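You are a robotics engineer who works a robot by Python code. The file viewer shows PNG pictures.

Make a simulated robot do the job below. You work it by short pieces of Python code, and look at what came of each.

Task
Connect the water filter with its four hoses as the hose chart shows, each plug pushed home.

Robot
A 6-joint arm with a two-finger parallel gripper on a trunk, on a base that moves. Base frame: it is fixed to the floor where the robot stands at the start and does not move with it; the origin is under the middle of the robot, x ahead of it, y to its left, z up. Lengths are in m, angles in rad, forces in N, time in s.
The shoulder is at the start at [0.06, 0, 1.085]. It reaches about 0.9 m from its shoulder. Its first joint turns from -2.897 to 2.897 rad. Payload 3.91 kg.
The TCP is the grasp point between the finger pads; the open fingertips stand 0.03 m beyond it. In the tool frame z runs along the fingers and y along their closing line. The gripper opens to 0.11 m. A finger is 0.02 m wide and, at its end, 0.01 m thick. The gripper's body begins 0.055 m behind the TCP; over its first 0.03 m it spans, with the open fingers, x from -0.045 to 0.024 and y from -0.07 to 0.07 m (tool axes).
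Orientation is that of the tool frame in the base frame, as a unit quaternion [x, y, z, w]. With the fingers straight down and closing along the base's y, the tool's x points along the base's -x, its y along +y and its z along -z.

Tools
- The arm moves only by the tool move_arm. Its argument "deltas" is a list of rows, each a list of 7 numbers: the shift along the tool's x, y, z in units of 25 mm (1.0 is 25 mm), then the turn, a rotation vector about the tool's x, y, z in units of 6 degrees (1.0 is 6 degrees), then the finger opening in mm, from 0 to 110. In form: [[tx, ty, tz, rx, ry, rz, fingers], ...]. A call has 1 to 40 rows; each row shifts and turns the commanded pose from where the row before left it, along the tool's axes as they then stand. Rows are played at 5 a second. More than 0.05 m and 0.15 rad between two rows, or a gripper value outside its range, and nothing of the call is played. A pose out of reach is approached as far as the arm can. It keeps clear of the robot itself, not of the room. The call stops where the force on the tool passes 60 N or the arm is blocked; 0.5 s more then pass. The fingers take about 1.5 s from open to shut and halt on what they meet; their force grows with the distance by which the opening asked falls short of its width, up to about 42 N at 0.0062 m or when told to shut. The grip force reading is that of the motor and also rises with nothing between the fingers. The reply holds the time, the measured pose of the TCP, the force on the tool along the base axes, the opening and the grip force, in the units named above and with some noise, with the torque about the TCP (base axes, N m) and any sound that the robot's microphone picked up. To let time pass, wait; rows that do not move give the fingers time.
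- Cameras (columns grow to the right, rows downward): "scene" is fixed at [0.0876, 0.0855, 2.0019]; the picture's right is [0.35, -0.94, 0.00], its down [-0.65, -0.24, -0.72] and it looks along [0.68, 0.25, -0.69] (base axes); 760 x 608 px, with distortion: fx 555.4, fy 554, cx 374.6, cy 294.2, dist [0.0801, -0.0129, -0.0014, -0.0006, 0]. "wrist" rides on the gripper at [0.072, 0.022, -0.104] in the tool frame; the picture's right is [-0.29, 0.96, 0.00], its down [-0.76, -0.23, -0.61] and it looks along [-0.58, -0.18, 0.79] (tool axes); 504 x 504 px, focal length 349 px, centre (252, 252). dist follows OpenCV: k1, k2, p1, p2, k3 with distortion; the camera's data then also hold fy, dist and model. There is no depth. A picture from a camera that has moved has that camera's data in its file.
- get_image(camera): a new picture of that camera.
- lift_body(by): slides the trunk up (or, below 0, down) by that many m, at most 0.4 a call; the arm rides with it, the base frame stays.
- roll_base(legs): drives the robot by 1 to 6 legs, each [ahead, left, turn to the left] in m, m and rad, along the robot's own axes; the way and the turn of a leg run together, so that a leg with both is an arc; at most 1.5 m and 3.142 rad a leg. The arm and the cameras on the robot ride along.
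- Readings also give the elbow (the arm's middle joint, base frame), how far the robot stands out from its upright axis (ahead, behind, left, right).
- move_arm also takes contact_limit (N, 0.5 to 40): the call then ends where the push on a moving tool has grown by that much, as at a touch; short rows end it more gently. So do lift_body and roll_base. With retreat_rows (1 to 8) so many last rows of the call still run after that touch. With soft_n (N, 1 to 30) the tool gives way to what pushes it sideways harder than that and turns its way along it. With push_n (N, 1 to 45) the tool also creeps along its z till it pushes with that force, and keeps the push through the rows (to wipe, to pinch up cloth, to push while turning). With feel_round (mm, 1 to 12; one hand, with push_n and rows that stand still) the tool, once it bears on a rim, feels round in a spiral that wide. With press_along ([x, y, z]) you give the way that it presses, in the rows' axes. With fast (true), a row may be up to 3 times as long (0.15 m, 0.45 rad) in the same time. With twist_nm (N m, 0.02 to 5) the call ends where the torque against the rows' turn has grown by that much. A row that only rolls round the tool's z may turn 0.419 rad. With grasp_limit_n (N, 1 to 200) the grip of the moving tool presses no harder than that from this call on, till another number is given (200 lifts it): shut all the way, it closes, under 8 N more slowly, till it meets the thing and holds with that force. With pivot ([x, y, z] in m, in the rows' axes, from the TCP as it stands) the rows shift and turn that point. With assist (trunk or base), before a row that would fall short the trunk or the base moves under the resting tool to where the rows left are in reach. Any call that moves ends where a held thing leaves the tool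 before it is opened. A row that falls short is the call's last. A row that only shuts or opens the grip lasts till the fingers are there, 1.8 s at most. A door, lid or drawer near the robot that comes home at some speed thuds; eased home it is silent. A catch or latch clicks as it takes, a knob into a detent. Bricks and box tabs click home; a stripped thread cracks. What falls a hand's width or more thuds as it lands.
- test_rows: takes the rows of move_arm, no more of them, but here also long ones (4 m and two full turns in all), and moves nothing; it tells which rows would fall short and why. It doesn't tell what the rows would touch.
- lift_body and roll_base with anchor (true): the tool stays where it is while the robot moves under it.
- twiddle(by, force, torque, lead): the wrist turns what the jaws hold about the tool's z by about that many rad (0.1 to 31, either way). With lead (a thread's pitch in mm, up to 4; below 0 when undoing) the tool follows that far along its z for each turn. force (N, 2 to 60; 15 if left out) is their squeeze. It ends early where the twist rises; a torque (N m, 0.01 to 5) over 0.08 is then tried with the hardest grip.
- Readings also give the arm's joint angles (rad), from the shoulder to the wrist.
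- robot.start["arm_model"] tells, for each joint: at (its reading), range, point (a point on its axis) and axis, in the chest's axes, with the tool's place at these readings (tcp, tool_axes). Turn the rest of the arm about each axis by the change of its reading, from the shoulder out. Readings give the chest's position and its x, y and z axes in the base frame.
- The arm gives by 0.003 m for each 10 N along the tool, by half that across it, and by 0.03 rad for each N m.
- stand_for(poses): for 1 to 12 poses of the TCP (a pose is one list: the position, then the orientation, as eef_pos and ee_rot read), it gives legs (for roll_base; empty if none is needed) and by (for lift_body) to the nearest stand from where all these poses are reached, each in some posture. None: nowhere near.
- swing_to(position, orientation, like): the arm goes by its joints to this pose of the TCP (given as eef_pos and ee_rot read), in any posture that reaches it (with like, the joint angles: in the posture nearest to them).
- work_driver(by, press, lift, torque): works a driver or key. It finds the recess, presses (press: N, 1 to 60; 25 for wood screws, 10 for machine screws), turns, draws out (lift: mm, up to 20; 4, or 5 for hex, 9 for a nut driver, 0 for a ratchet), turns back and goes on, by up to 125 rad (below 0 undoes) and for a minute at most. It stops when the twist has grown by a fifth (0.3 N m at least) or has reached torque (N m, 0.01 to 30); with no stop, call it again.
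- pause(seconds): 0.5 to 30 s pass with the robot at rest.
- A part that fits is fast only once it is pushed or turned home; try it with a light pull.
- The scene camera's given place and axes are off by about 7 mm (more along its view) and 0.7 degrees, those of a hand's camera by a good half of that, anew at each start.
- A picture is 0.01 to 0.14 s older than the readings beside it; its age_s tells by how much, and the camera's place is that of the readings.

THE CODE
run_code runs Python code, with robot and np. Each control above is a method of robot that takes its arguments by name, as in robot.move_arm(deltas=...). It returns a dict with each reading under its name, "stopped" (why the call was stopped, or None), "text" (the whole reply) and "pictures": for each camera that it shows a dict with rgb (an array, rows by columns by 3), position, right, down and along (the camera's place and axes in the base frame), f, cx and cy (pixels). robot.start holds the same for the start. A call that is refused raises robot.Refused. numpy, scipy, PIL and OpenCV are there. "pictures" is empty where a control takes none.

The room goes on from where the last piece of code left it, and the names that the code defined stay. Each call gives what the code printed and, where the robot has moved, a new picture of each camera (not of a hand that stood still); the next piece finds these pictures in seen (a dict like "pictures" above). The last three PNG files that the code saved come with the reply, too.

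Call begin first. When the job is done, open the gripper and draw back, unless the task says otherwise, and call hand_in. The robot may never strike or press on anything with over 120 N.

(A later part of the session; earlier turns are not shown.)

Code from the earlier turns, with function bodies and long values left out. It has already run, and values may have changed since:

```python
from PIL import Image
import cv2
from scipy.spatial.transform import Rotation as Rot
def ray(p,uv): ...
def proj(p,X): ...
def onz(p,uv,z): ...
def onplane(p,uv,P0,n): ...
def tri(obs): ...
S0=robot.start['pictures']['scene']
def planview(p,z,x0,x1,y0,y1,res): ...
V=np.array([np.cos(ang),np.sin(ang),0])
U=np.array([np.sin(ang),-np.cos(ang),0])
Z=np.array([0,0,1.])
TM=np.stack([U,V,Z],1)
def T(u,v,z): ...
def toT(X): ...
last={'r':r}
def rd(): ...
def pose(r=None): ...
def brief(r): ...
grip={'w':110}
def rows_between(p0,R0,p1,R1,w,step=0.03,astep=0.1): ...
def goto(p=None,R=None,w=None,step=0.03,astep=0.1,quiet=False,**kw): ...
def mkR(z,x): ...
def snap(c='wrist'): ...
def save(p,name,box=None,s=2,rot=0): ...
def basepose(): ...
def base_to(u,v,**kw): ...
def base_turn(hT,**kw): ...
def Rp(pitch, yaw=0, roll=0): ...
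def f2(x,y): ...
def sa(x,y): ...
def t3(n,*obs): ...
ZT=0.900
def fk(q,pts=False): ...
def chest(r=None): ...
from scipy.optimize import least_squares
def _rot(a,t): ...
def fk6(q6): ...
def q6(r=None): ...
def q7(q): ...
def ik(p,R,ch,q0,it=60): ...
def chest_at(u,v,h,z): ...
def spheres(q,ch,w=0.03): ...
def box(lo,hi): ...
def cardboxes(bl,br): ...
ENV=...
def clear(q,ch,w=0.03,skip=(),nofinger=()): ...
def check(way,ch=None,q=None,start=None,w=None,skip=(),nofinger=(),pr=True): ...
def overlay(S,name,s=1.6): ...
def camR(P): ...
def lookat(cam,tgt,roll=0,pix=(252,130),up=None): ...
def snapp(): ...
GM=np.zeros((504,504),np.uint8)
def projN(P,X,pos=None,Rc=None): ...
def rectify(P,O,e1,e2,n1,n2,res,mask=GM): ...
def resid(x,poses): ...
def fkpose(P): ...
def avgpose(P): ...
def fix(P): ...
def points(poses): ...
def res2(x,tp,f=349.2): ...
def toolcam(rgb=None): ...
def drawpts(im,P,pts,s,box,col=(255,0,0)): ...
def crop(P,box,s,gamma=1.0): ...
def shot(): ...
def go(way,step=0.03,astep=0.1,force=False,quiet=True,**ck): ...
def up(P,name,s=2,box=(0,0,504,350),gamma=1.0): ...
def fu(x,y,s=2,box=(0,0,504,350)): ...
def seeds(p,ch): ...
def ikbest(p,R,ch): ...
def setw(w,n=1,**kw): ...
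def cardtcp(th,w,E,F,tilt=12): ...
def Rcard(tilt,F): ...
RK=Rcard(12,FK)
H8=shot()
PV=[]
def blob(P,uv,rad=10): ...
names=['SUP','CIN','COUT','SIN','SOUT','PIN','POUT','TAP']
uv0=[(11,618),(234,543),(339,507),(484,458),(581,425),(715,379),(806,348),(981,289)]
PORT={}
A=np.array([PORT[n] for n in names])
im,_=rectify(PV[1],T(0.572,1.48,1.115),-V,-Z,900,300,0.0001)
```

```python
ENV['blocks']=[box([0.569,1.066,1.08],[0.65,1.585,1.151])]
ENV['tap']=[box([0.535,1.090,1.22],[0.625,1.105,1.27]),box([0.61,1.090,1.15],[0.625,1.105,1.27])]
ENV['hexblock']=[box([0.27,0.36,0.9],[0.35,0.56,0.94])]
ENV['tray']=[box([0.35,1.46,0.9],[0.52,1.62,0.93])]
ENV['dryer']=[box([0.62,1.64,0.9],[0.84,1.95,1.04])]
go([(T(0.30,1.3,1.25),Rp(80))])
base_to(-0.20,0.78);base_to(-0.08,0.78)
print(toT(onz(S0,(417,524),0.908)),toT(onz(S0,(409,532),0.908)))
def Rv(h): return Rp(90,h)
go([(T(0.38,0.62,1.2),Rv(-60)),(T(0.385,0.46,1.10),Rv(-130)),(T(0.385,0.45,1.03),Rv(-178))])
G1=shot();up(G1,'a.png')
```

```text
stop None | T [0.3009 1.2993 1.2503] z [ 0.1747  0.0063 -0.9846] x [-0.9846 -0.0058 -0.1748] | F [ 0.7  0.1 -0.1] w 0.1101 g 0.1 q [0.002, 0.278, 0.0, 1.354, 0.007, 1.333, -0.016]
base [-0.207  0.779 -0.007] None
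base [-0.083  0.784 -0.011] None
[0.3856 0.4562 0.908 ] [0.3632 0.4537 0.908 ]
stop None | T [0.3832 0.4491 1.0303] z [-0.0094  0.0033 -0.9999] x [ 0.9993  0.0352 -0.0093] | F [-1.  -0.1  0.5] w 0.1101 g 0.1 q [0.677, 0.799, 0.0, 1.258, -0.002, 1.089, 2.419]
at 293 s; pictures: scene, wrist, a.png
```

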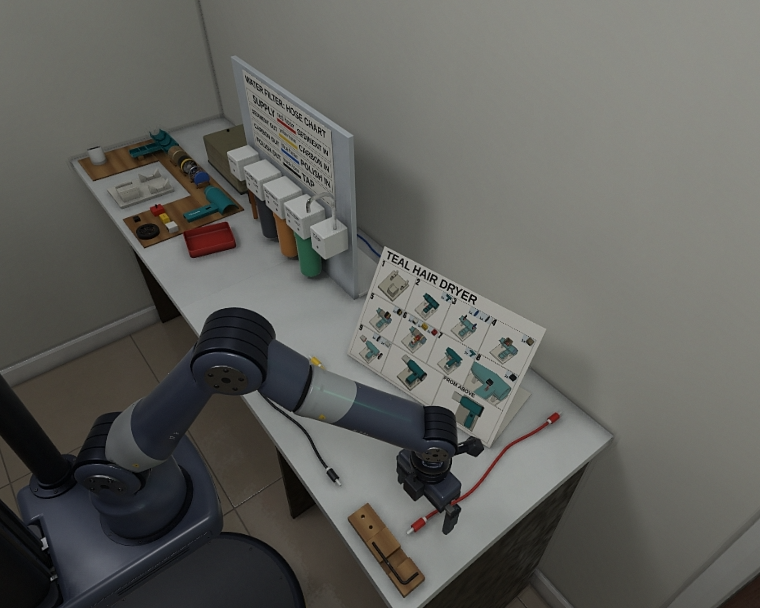

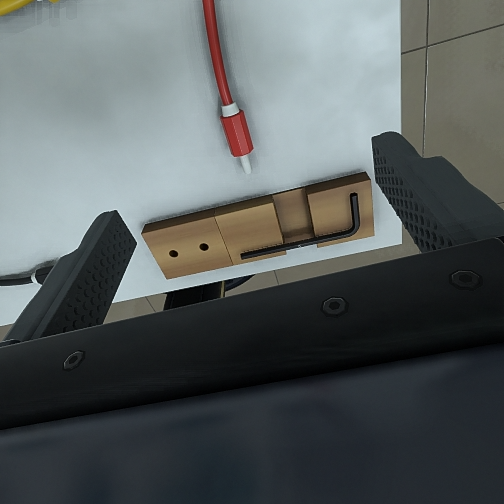

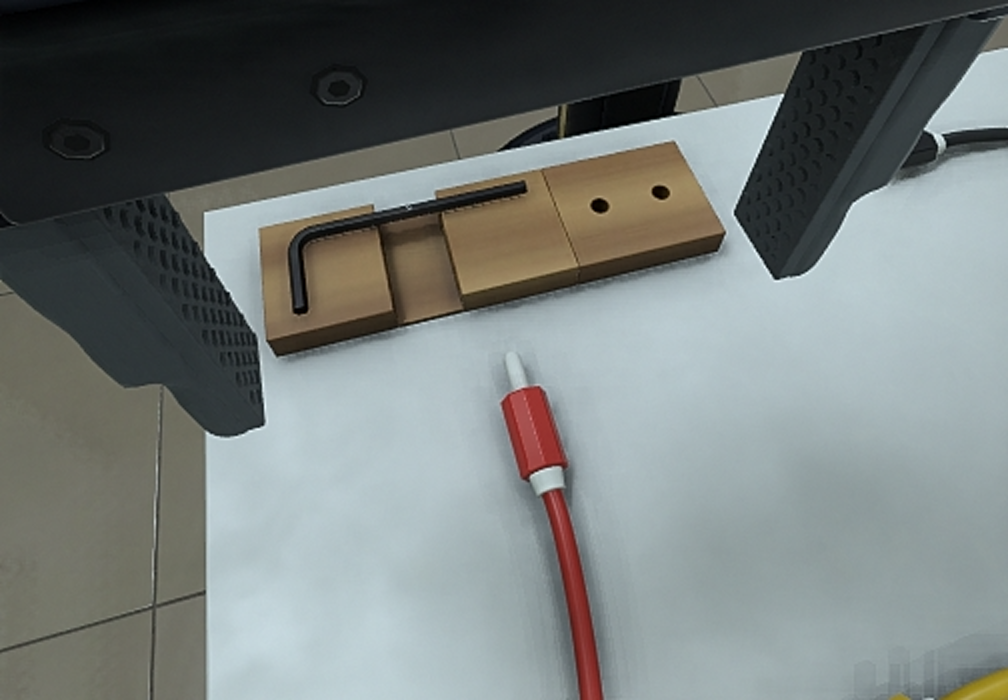

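```python
def score(rgb,col):
    a=rgb.astype(float);r_,g_,b_=a[...,0],a[...,1],a[...,2];s=a.sum(2)+30
    if col=='red': return (r_-(g_+b_)/2)/s/0.13
    if col=='yellow': return ((r_+g_)/2-b_)/s/0.10
    if col=='blue': return (b_-(r_+g_)/2)/s/0.13
    if col=='black': return 2-a.mean(2)/(0.55*np.percentile(a.mean(2),75))
def contour(P,col,uv,rad=70):
    x0,y0=max(0,int(uv[0])-rad),max(0,int(uv[1])-rad);w=P['rgb'][y0:int(uv[1])+rad,x0:int(uv[0])+rad]
    s=cv2.resize(score(w,col).astype(np.float32),None,fx=4,fy=4,interpolation=cv2.INTER_CUBIC)
    m=cv2.morphologyEx((s>1).astype(np.uint8),cv2.MORPH_OPEN,cv2.getStructuringElement(cv2.MORPH_ELLIPSE,(13,13)))
    n,lab,st,ce=cv2.connectedComponentsWithStats(m);c=((np.array(uv)-[x0,y0])+0.5)*4
    i=lab[int(c[1]),int(c[0])]
    if i==0: i=1+np.argmin([np.linalg.norm(ce[k]-c)+(1e4 if st[k,4]<800 else 0) for k in range(1,n)])
    m=(cv2.dilate((lab==i).astype(np.uint8),np.ones((5,5)))>0)&(s>1)
    ct=max(cv2.findContours(m.astype(np.uint8),cv2.RETR_EXTERNAL,cv2.CHAIN_APPROX_NONE)[0],key=len)[:,0]
    return (ct+0.5)/4-0.5+[x0,y0]
PD={'L':0.026,'r':0.008,'stem':0.018}
def axis(h,pt=0): return TM@np.array([np.cos(h)*np.cos(pt),np.sin(h)*np.cos(pt),np.sin(pt)])
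def plugverts(C,a,roll=0,L=None,r=None):
    L=L or PD['L'];r=r or PD['r'];s=np.cross(Z,a);s/=np.linalg.norm(s);t=np.cross(a,s)
    an=roll+np.pi/8+np.arange(8)*np.pi/4;ring=(np.outer(np.cos(an),s)+np.outer(np.sin(an),t))*r/np.cos(np.pi/8)
    return np.vstack([C+a*L/2+ring,C-a*L/2+ring])
DIRS=np.stack([np.cos(np.arange(48)*np.pi/24),np.sin(np.arange(48)*np.pi/24)])
def drawplug(P,C,a,roll=0,s=5,rad=50,ct=None,gamma=0.8):
    uv=projN(P,C);bx=(max(0,int(uv[0])-rad),max(0,int(uv[1])-rad));bx=(min(bx[0],504-2*rad),min(bx[1],504-2*rad));bx=(bx[0],bx[1],bx[0]+2*rad,bx[1]+2*rad);im=np.ascontiguousarray(crop(P,bx,s,gamma))
    f=lambda X:tuple(int(round(v)) for v in (projN(P,X)+0.5-np.array(bx[:2]))*s)
    vs=plugverts(C,a,roll);h=cv2.convexHull(np.array([f(v) for v in vs]));cv2.polylines(im,[h],True,(0,255,0),1)
    for t in (PD['L']/2+PD['stem'],PD['L']/2+PD['stem']-0.003): cv2.circle(im,f(C+a*t),2,(255,0,255),-1)
    cv2.line(im,f(C-a*0.03),f(C+a*0.013),(0,255,255),1)
    return im
def fitplug(Ps,col,C0,h0,flat=True,dims=False,name='a.png',pt0=0):
    cts=[contour(P,col,projN(P,C0)) for P in Ps];sup=[(c@DIRS).max(0) for c in cts];c0=toT(C0)
    def un(x):
        L,r=(x[6],x[7]) if dims else (PD['L'],PD['r'])
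        return T(x[0],x[1],ZT+r if flat else x[2]),axis(x[3],0 if flat else x[4]),0 if flat else x[5],L,r
    def f(x):
        vs=plugverts(*un(x));return np.concatenate([(projN(P,vs)@DIRS).max(0)-s for P,s in zip(Ps,sup)]+[(x-x0)*0.01])
    x0=np.r_[c0,np.radians(h0),np.radians(pt0),0,PD['L'],PD['r']]
    s=least_squares(f,x0,x_scale=[.001,.001,.001,.05,.05,.1,.001,.001],loss='soft_l1');C,a,ro,L,r=un(s.x)
    print('plug',col,toT(C),'head %.1f pitch %.1f roll %.0f L %.4f r %.4f rms %.2f'%(np.degrees(s.x[3]),np.degrees(np.arcsin(a[2])),np.degrees(ro),L,r,s.fun.std()))
    if name: Image.fromarray(np.hstack([drawplug(P,C,a,ro) for P in Ps])).save(name)
    return C,a,np.degrees(s.x[3])
C0=onz(G1,(237,133),0.908)
go([(C0+[0,0,0.075]+0.02*V,Rv(-178))]);G2=shot()
C,a,h=fitplug([G1,G2],'red',C0,-178,flat=True,dims=True)
C,a,h=fitplug([G1,G2],'red',C0,-178,flat=False,dims=True,name='b.png')
```

```text
stop None | T [0.3802 0.4751 0.9822] z [-0.0032 -0.0031 -1.    ] x [ 0.9995  0.0314 -0.0033] | F [-1.  -0.3 -0.3] w 0.1101 g 0.0 q [0.642, 0.833, 0.0, 1.375, -0.003, 0.932, 2.461]
plug red [0.3787 0.455  0.9071] head -178.8 pitch 0.0 roll 0 L 0.0247 r 0.0071 rms 0.89
plug red [0.3766 0.4554 0.9015] head -179.4 pitch -4.2 roll -2 L 0.0252 r 0.0075 rms 0.79
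at 294 s; pictures: scene, wrist, a.png, b.png
```

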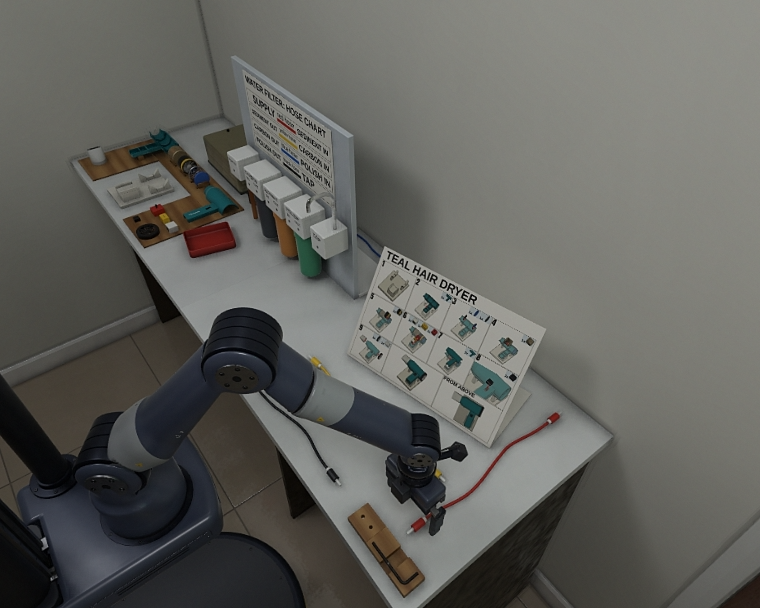

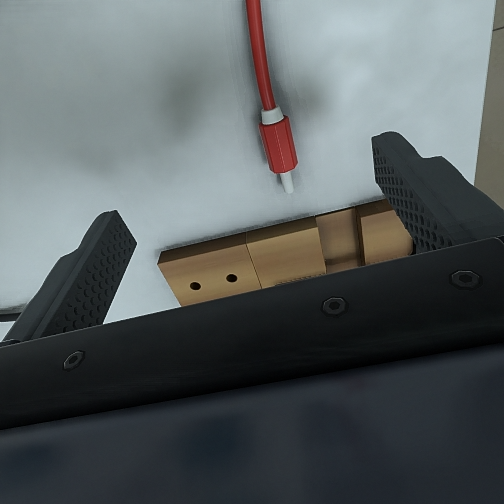

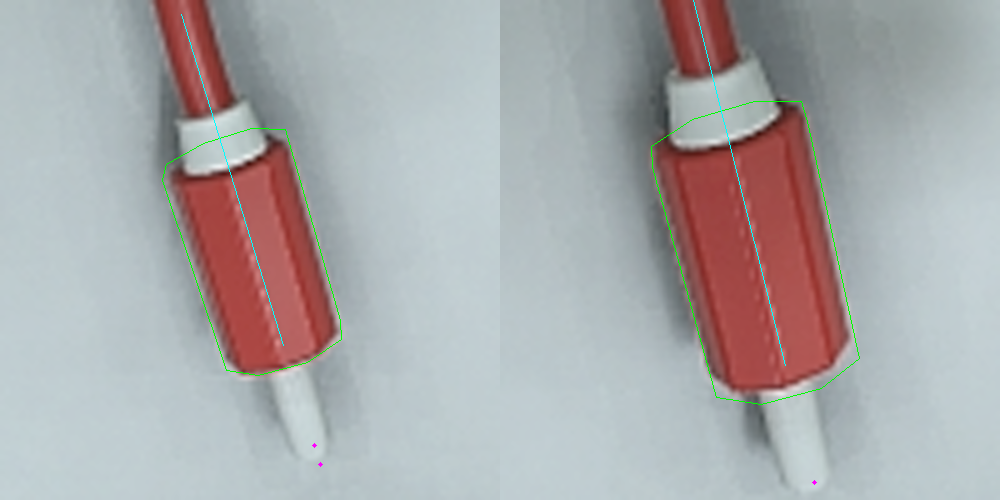

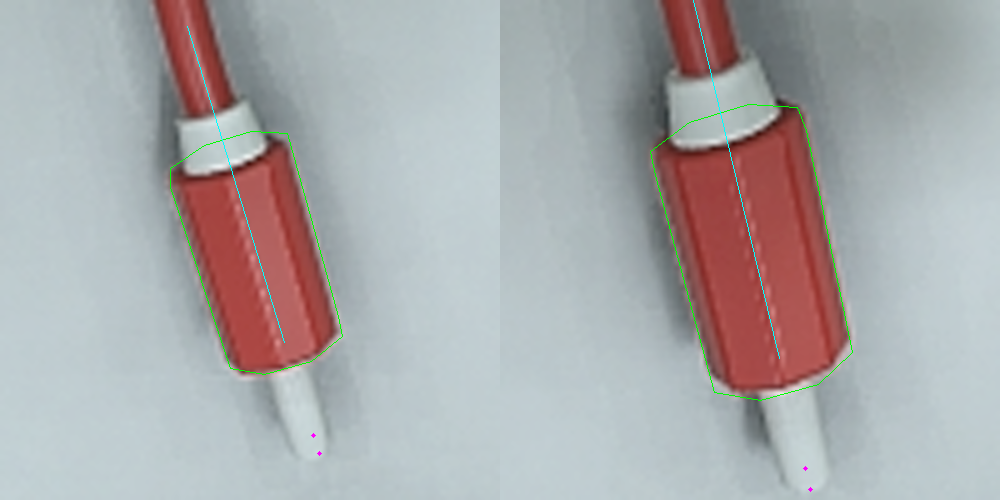

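```python
def pick_down(C,h,z=0.9322,w=36,back=0.002,**ck):
    a=axis(np.radians(h));p=C-a*back;p[2]=z;R=Rv(h);grip['w']=w
    go([(p+0.035*Z,R)],nofinger=('table',),**ck)
    r=goto(p,R,step=0.004,contact_limit=4)
    return p,R
pg,Rg_=pick_down(C,h)
G3=shot()
C3,a3,h3=fitplug([G3],'red',C,h)
p,R=G3['tp'];print('plug in tool',R.T@(C3-p),R.T@a3)
```

```text
stop None | T [0.3792 0.4566 0.9681] z [ 0.0011 -0.0038 -1.    ] x [1.     0.0086 0.0011] | F [ 0.9  0.4 -0.3] w 0.0361 g 0.0 q [0.674, 0.881, 0.0, 1.335, -0.002, 0.92, 2.449]
stop None | T [0.3782 0.4549 0.9306] z [ 0.0011 -0.0038 -1.    ] x [1.     0.0086 0.0011] | F [-0.3 -0.1  0. ] w 0.0361 g 0.1 q [0.677, 0.951, 0.0, 1.339, -0.002, 0.846, 2.447]
plug red [0.3793 0.4552 0.908 ] head -179.5 pitch 0.0 roll 0 L 0.0260 r 0.0080 rms 1.17
plug in tool [ 0.0012 -0.001   0.0233] [-1.     -0.     -0.0016]
at 298 s; pictures: scene, wrist, a.png
```

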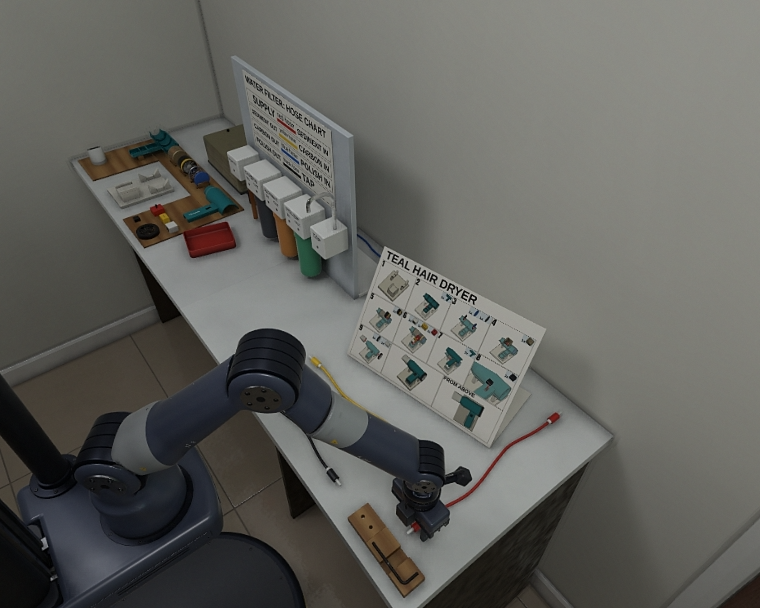

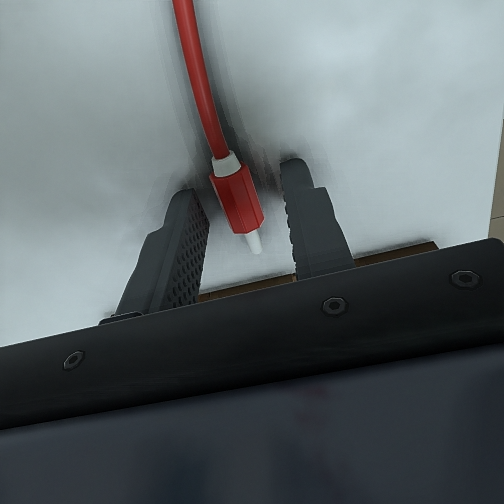

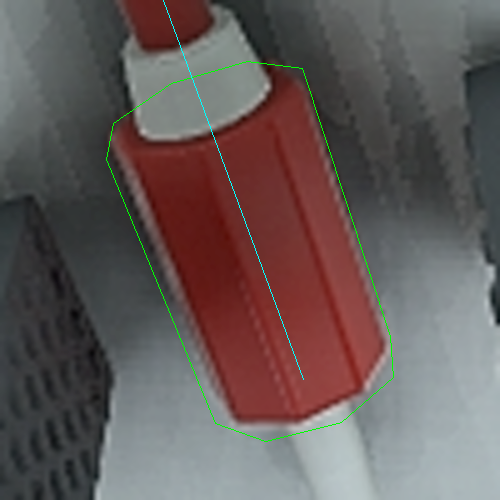

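```python
def rel(d=(0,0,0),rv=(0,0,0),n=1,tool=False,**kw):
    p,R=pose();d=np.array(d,float);rv=np.array(rv,float)
    if not tool: d=R.T@d;rv=R.T@rv
    rows=rows_between(np.zeros(3),np.eye(3),d,Rot.from_rotvec(rv).as_matrix(),grip['w'],max(np.linalg.norm(d),1e-9)/n*1.0001,max(np.linalg.norm(rv),1e-9)/n*1.0001)
    return brief(robot.move_arm(deltas=rows,**kw))
rel([0.003,-0.0005,0],tool=True)
G4=shot();C4,a4,h4=fitplug([G4],'red',C,h,name=None);p,R=G4['tp'];print('plug in tool',R.T@(C4-p),R.T@a4)
setw(0,3)
G5=shot()
rel([0,0,0.03],n=6)
G6=shot()
bx=(170,110,320,290)
Image.fromarray(np.hstack([crop(P,bx,3,0.7) for P in (G4,G5,G6)])).save('a.png')
```

```text
stop None | T [0.38   0.4542 0.9308] z [ 0.0011 -0.0038 -1.    ] x [1.     0.0086 0.0011] | F [ 0.6 -0.4 -0.6] w 0.0361 g 0.0 q [0.672, 0.955, 0.0, 1.332, -0.002, 0.852, 2.452]
plug red [0.3784 0.4551 0.908 ] head -179.9 pitch 0.0 roll 0 L 0.0260 r 0.0080 rms 1.40
plug in tool [-0.0011 -0.0004  0.0225] [-1.     -0.0067 -0.0013]
stop None | T [0.3806 0.4549 0.9313] z [ 0.0011 -0.0038 -1.    ] x [1.     0.0086 0.0011] | F [-0.8  0.7  0. ] w 0.0143 g 42.1 q [0.672, 0.955, 0.0, 1.332, -0.002, 0.85, 2.452]
stop None | T [0.3801 0.4548 0.9616] z [ 0.0011 -0.0038 -1.    ] x [1.     0.0086 0.0011] | F [-0.3  0.8  0.3] w 0.0143 g 41.9 q [0.672, 0.897, 0.0, 1.328, -0.002, 0.913, 2.45]
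at 303 s; pictures: scene, wrist, a.png
```

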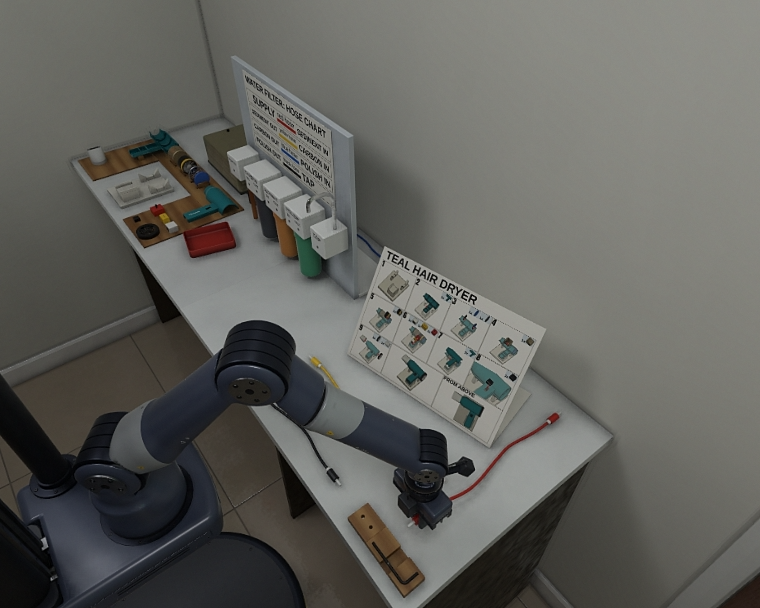

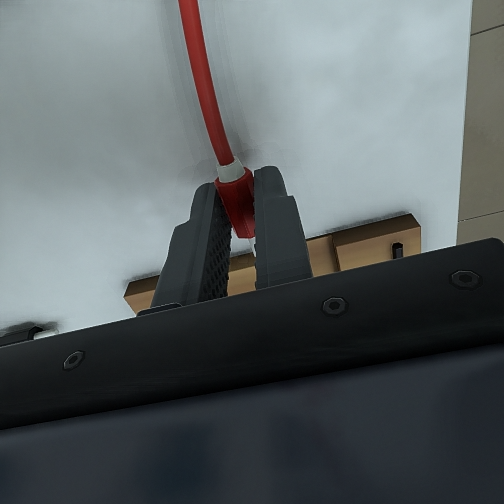

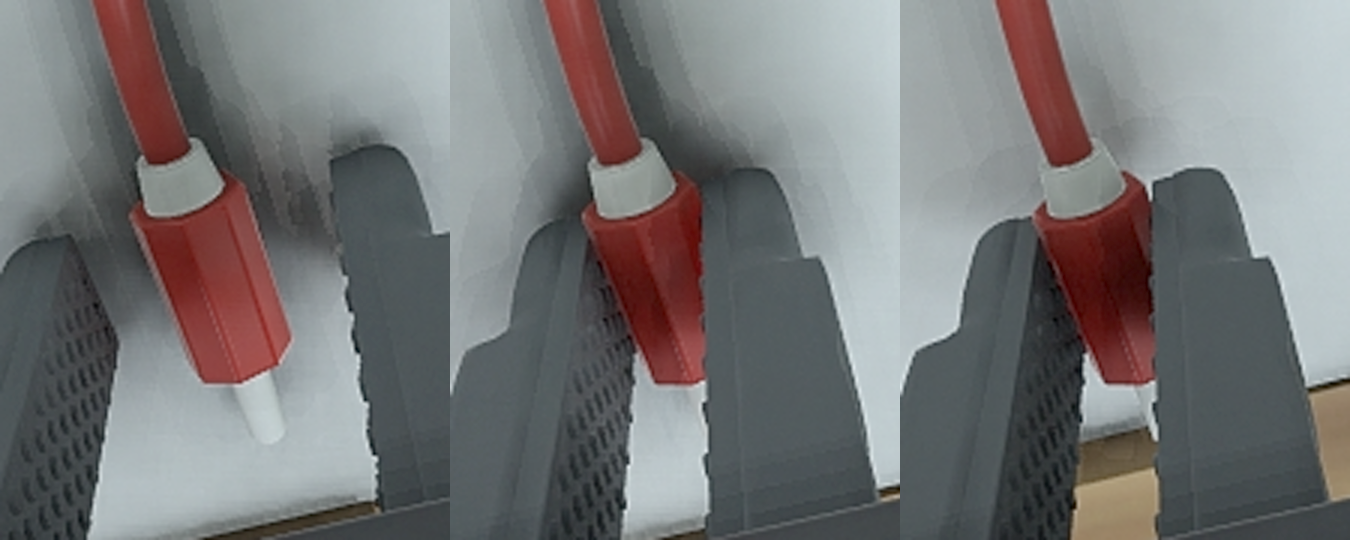

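```python
PT=np.array([-0.0015,0,0.0228])
go([(T(0.41,0.44,1.11),Rv(-179))],step=0.015)
Sa=snap('scene')
go([(T(0.42,0.43,1.22),Rv(-179))],step=0.015)
r=rd();print(toT(r['mean force']))
G7=shot()
Image.fromarray(np.hstack([crop(P,(330,330,650,608),2) for P in (Sa,snap('scene'))])).save('a.png')
```

```text
stop None | T [0.4099 0.4397 1.1097] z [ 0.0012 -0.0038 -1.    ] x [0.9999 0.0168 0.0011] | F [ 0.5  0.1 -0.5] w 0.0143 g 42.6 q [0.66, 0.759, 0.0, 1.068, -0.002, 1.311, 2.454]
stop None | T [0.4206 0.4295 1.2198] z [-0.0029  0.0096 -1.    ] x [ 0.9999  0.0168 -0.0027] | F [-1.1 -0.2  0.2] w 0.0143 g 42.4 q [0.665, 0.75, 0.0, 0.75, 0.005, 1.648, 2.449]
[ 0.2404 -0.0594 -0.17  ]
at 309 s; pictures: scene, wrist, a.png
```

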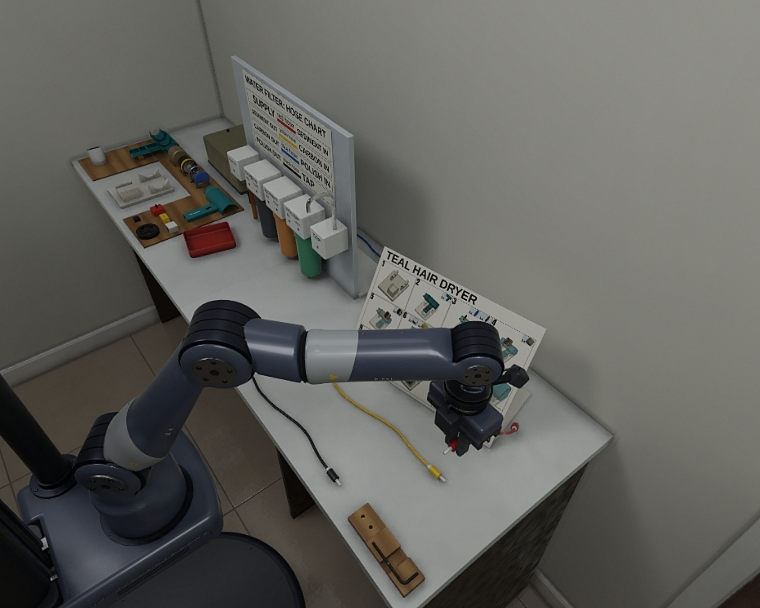

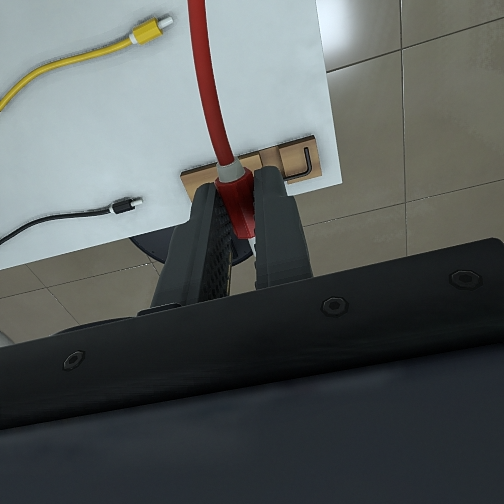

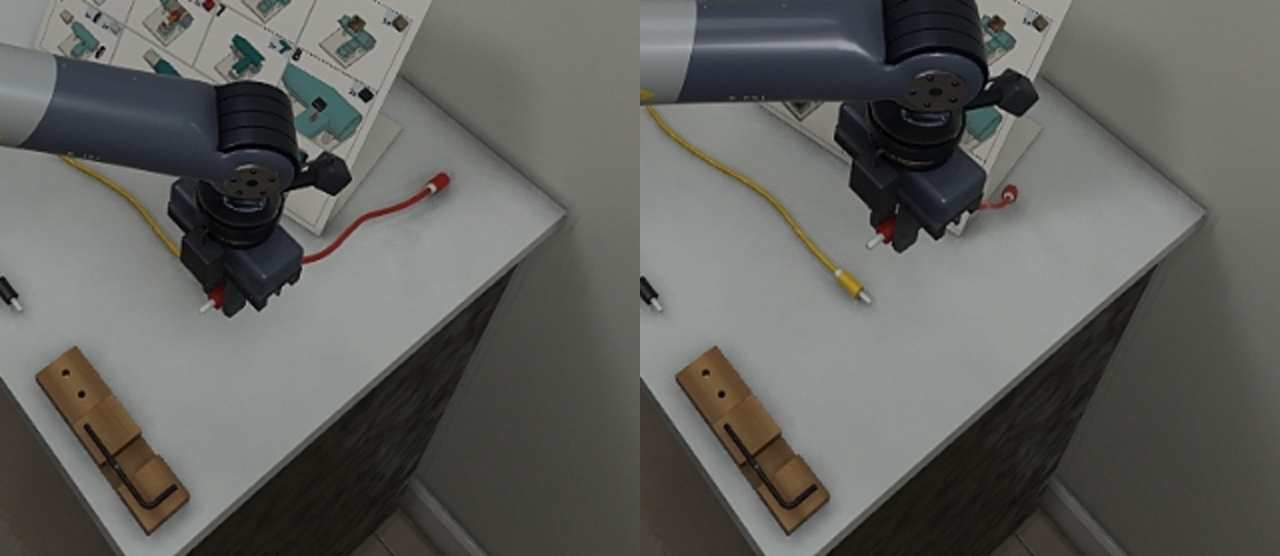

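```python
go([(T(0.36,0.43,1.29),Rv(-179)),(T(0.28,0.50,1.29),Rv(-179)),(T(0.33,0.55,1.29),Rv(-90))],step=0.015,astep=0.06)
r=robot.pause(seconds=2);last['r']=r
Sa=snap('scene');save(Sa,'a.png',box=(180,280,560,608),s=3)
```

```text
stop None | T [0.3323 0.5494 1.2911] z [-0.0053  0.0029 -1.    ] x [0.0002 1.     0.0029] | F [ 0.9 -0.3  0.4] w 0.0143 g 41.8 q [0.574, 0.311, 0.0, 1.183, -0.002, 1.649, 0.988]
at 321 s; pictures: scene, wrist, a.png
```

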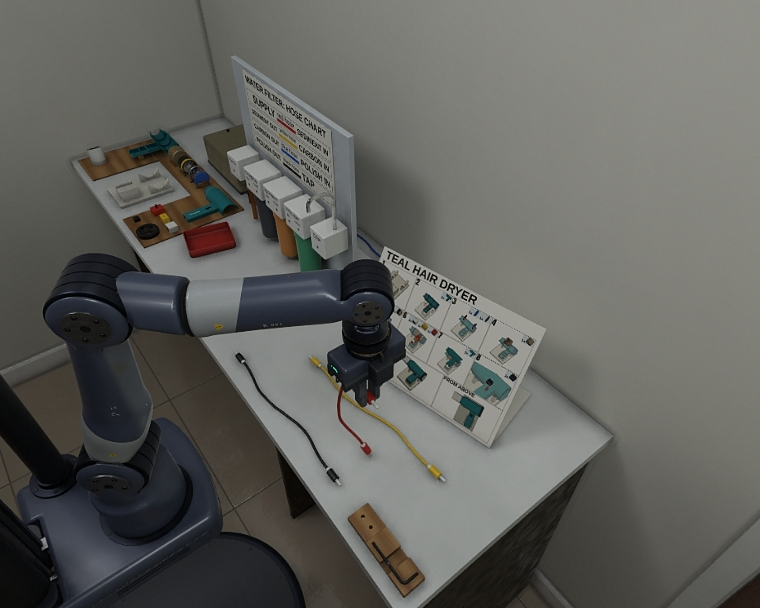

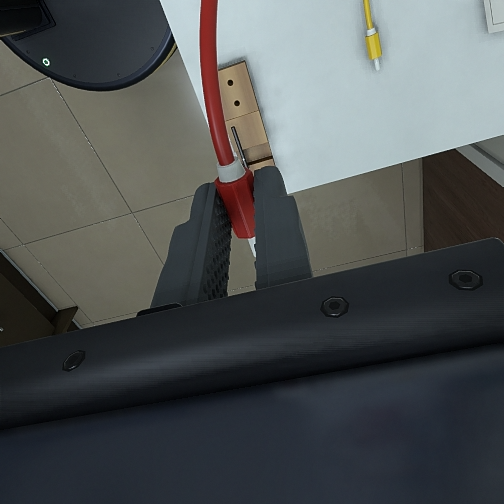

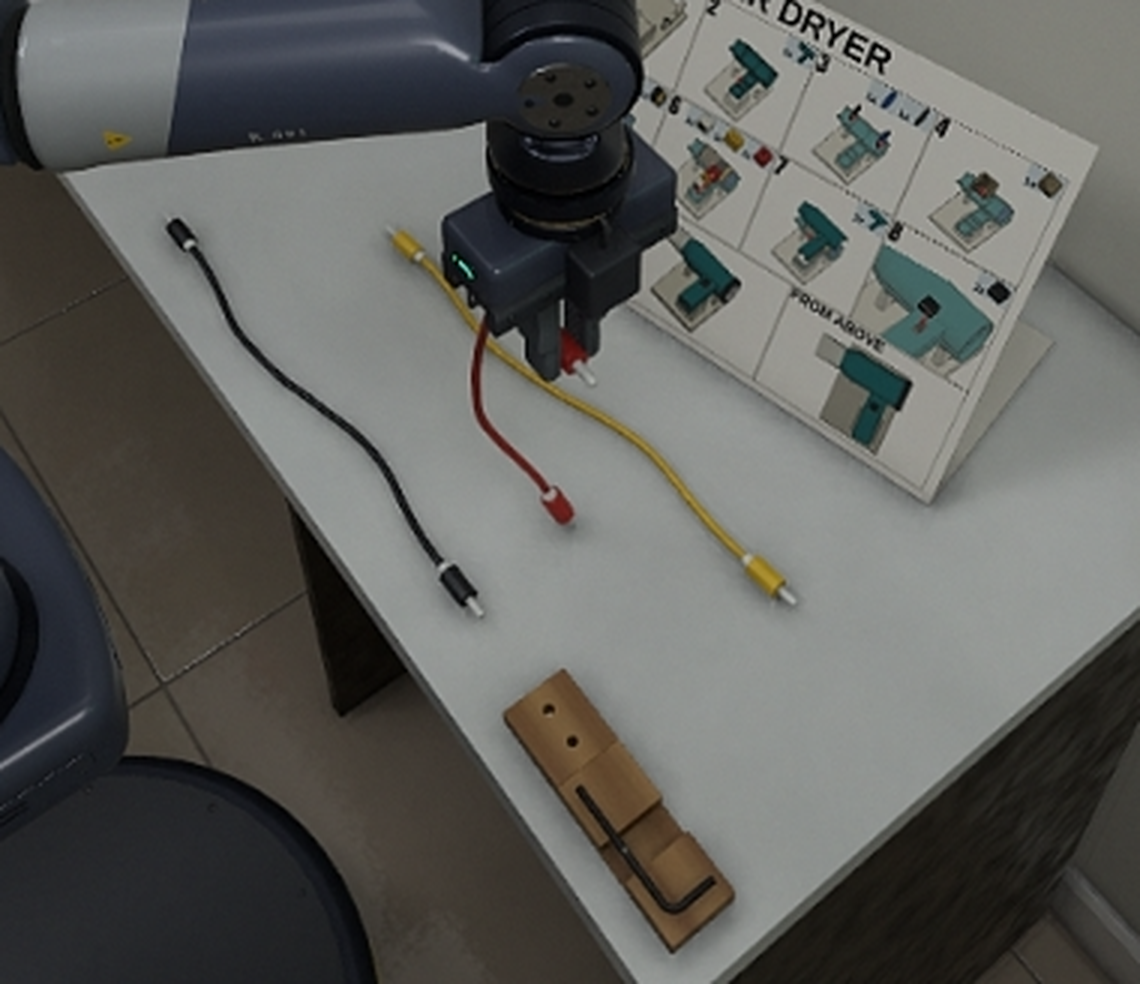

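```python
for z_ in (0.92,0.94,0.96): print(toT(onz(Sa,(366,449),z_)))
go([(T(0.36,0.62,1.33),Rv(-80)),(T(0.40,0.784,1.33),Rv(-45))],step=0.015,astep=0.06)
base_to(-0.08,1.30)
go([(T(0.45,1.28,1.31),Rv(0))],step=0.015,astep=0.06)
r=robot.pause(seconds=2);last['r']=r
Sa=snap('scene');save(Sa,'a.png',box=(130,130,380,380),s=4)
```

```text
[0.3981 0.6427 0.92  ]
[0.3912 0.633  0.94  ]
[0.3844 0.6233 0.96  ]
stop None | T [0.4001 0.7841 1.3283] z [-0.0004 -0.004  -1.    ] x [-0.7033  0.7109 -0.0025] | F [ 0.6  0.  -0.6] w 0.0143 g 42.1 q [-0.017, 0.309, 0.0, 1.073, -0.003, 1.758, 0.798]
base [-0.076  1.296 -0.009] None
stop None | T [0.4504 1.2795 1.312 ] z [-0.0006  0.0019 -1.    ] x [-1.      0.0021  0.0006] | F [-0.6 -0.4  0.2] w 0.0143 g 42.1 q [0.026, 0.452, 0.0, 0.937, 0.002, 1.754, -0.033]
at 338 s; pictures: scene, wrist, a.png
```

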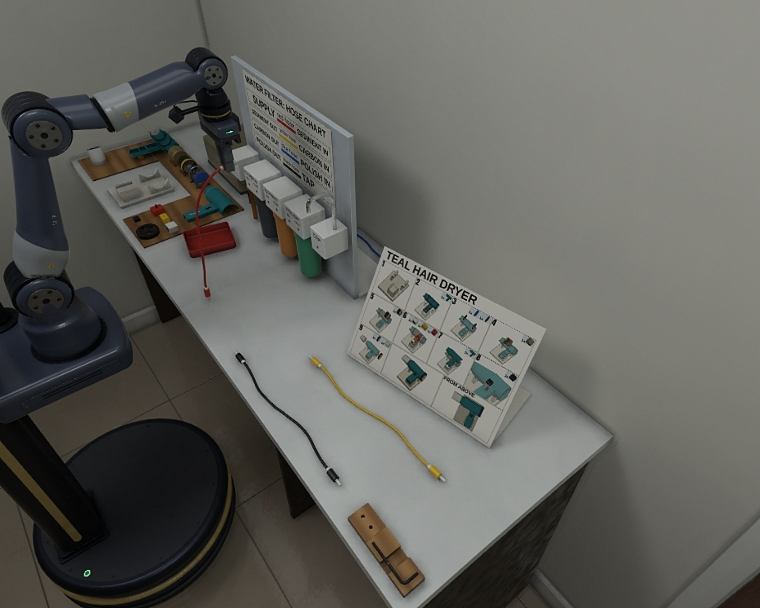

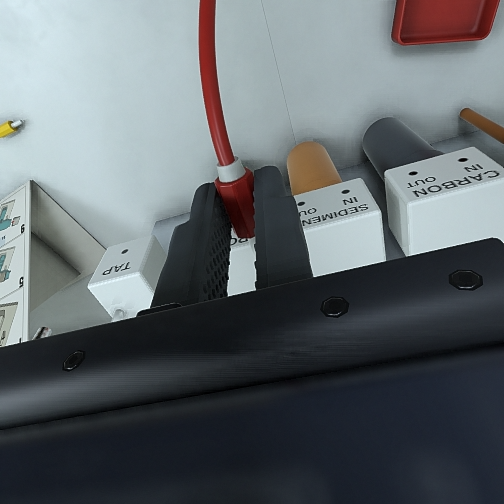

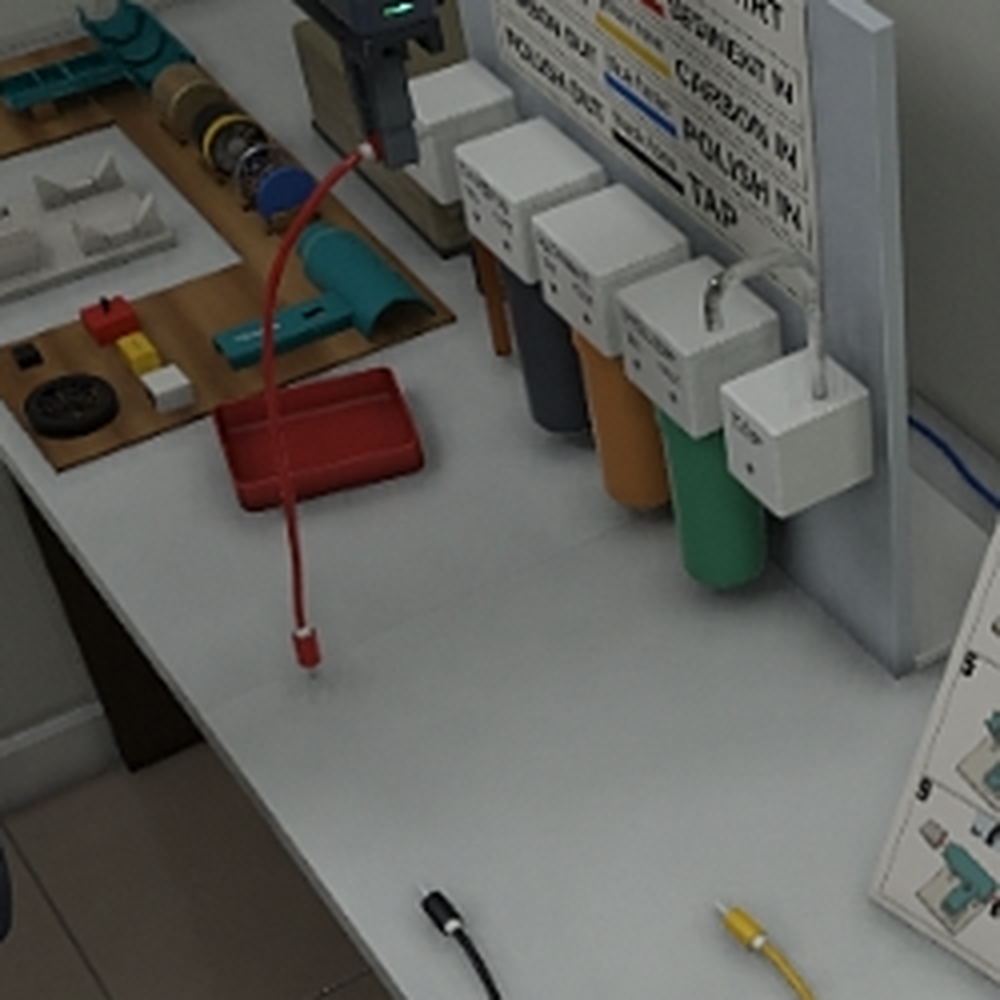

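```python
ims=[]
for wp in [(0.45,1.285,1.29),(0.47,1.36,1.26),(0.49,1.46,1.20),(0.51,1.5525,1.125)]:
    go([(T(*wp),Rv(0.38))],step=0.01);ims.append(crop(snap('scene'),(140,130,340,350),3))
Image.fromarray(np.vstack([np.hstack(ims[:2]),np.hstack(ims[2:])])).save('a.png')
I1=shot();up(I1,'b.png')
```

```text
stop None | T [0.4502 1.2848 1.2897] z [-0.0019 -0.0006 -1.    ] x [-1.     -0.0061  0.0019] | F [ 0.3 -0.6 -0.3] w 0.0143 g 41.9 q [0.014, 0.443, 0.0, 1.012, 0.002, 1.686, -0.03]
stop None | T [0.4709 1.3616 1.2597] z [-0.0019 -0.0006 -1.    ] x [-1.     -0.0061  0.0019] | F [0.8 0.4 0.1] w 0.0143 g 41.9 q [-0.141, 0.517, 0.0, 0.997, 0.002, 1.627, 0.127]
stop None | T [0.4892 1.4592 1.1997] z [-0.0019 -0.0006 -1.    ] x [-1.     -0.0086  0.0019] | F [-0.1 -0.1 -0.4] w 0.0143 g 41.5 q [-0.321, 0.653, 0.0, 0.97, 0.002, 1.518, 0.305]
stop None | T [0.5106 1.5526 1.1252] z [ 0.0055 -0.0046 -1.    ] x [-0.9999 -0.0086 -0.0055] | F [-0.7 -0.4 -0.2] w 0.0143 g 42.4 q [-0.463, 0.859, 0.0, 0.843, -0.007, 1.436, 0.45]
at 349 s; pictures: scene, wrist, a.png, b.png
```

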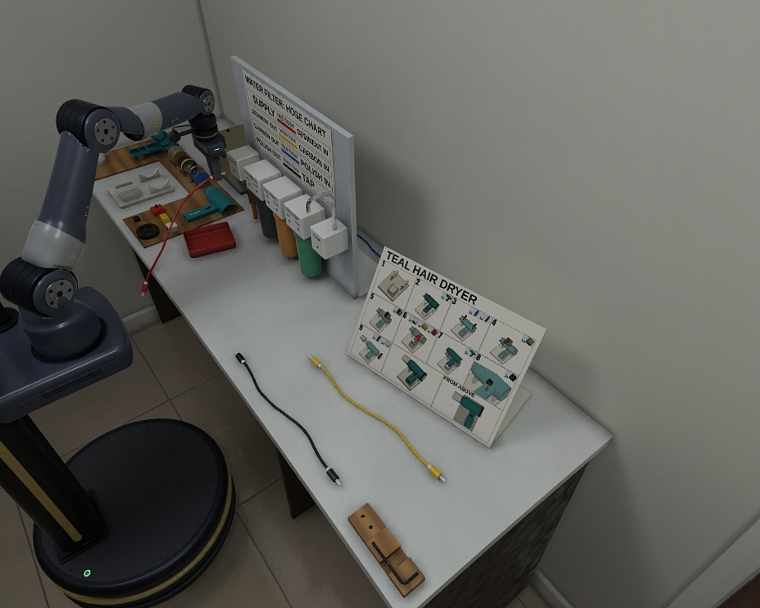

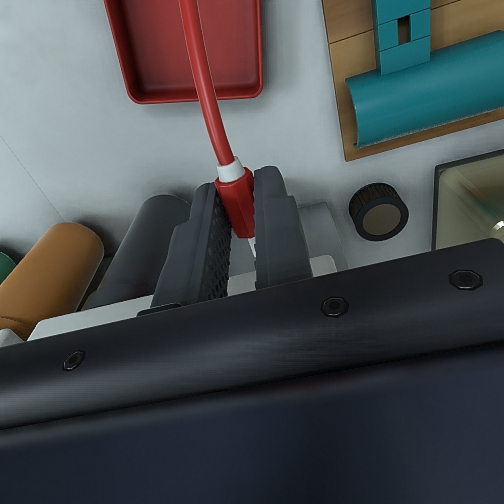

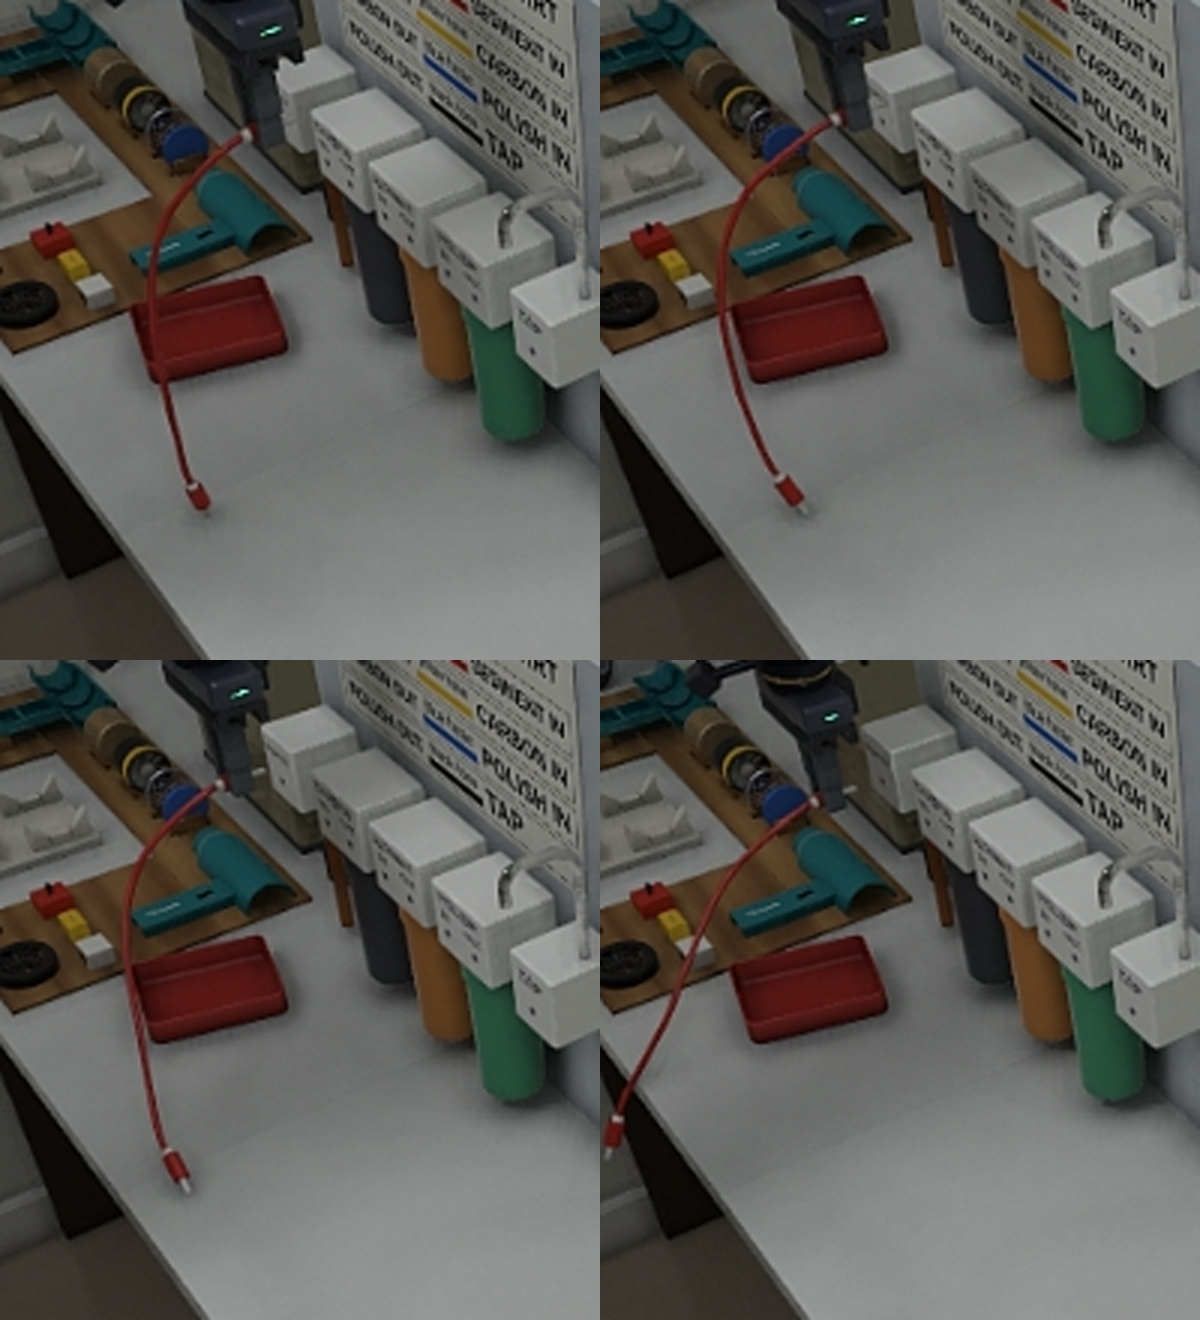

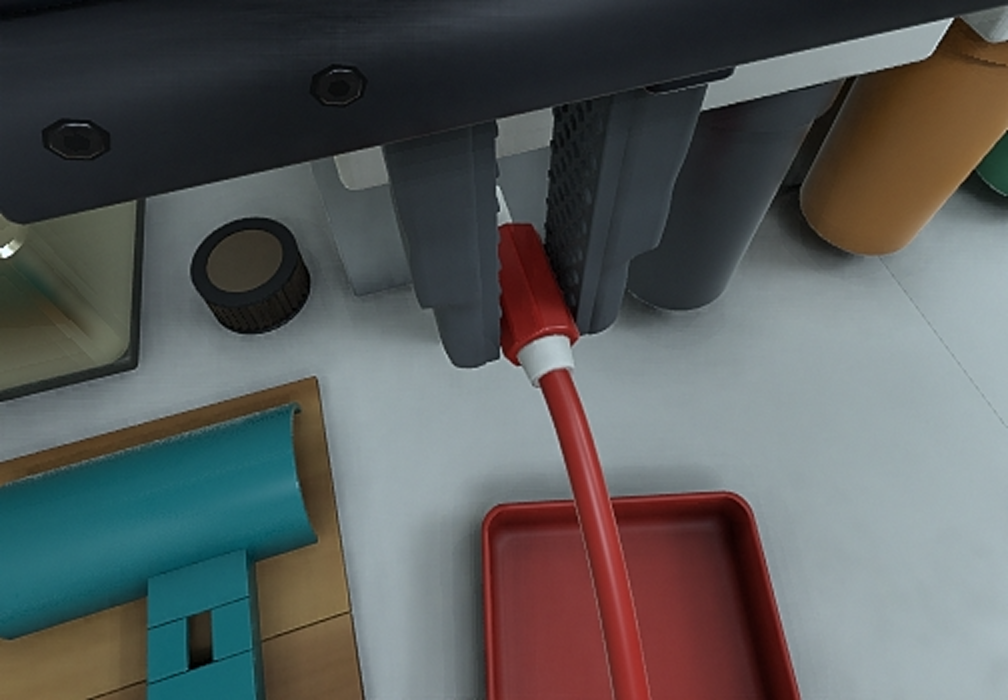

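```python
PL=np.polyfit([PORT[n][1] for n in names],[PORT[n][0] for n in names],1)
PW={n:T(np.polyval(PL,PORT[n][1]),PORT[n][1],1.1005) for n in names}
AX=U-PL[0]*V;AX/=np.linalg.norm(AX);HAX=np.degrees(np.arctan2(AX@V,AX@U));print(HAX)
def portres(P,skip=()):
    out={}
    for n in names:
        if n in skip: continue
        uv=projN(P,PW[n])
        if not(12<uv[0]<492 and 12<uv[1]<340): continue
        g=GM.copy();GM[:]=255
        try: b=blob(P,uv,16)
        finally: GM[:]=g
        if b: out[n]=toT(onplane(P,b,PW[n],AX)-PW[n])
    return out
def showports(P,name,s=2):
    bx=(0,0,504,350);im=np.ascontiguousarray(crop(P,bx,s,0.8));drawpts(im,P,list(PW.values()),s,bx,(0,255,0));Image.fromarray(im[::-1,::-1]).save(name)
go([(T(0.522,1.515,1.155),Rv(HAX))],step=0.01)
I2=shot();print(portres(I2));showports(I2,'a.png')
def tippos(P=None):
    p,R=(P['tp'] if P else pose());return p+R@(PT+0.031*PA)
PA=np.array([-1.,0,0])
def pre(n,gap,R): return PW[n]-AX*gap-R@(PT+0.031*PA)
R=Rv(HAX)
go([(pre('SUP',0.010,R),R)],step=0.01)
I3=shot();print(portres(I3));showports(I3,'b.png');print('tip-port',toT(tippos(I3)-PW['SUP']))
```

```text
0.3756617999599019
stop None | T [0.5209 1.5143 1.1559] z [-0.0025  0.0013 -1.    ] x [-1.     -0.0061  0.0025] | F [ 0.1 -0.1 -0.7] w 0.0143 g 42.4 q [-0.393, 0.826, 0.0, 0.813, 0.002, 1.504, 0.379]
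{'SUP': array([-0.    ,  0.0006, -0.0013]), 'COUT': array([-0.    ,  0.    , -0.0015]), 'SIN': array([ 0.    , -0.0003, -0.0015])}
stop None | T [0.5255 1.5529 1.1233] z [ 0.0002  0.0063 -1.    ] x [-1.     -0.008  -0.0003] | F [0.7 0.2 0.1] w 0.0143 g 42.1 q [-0.449, 0.906, 0.0, 0.764, 0.003, 1.466, 0.435]
{'CIN': array([-0.    ,  0.0001, -0.0016]), 'COUT': array([ 0.    , -0.    , -0.0016])}
tip-port [-0.0103 -0.0002  0.0002]
at 353 s; pictures: scene, wrist, a.png, b.png
```

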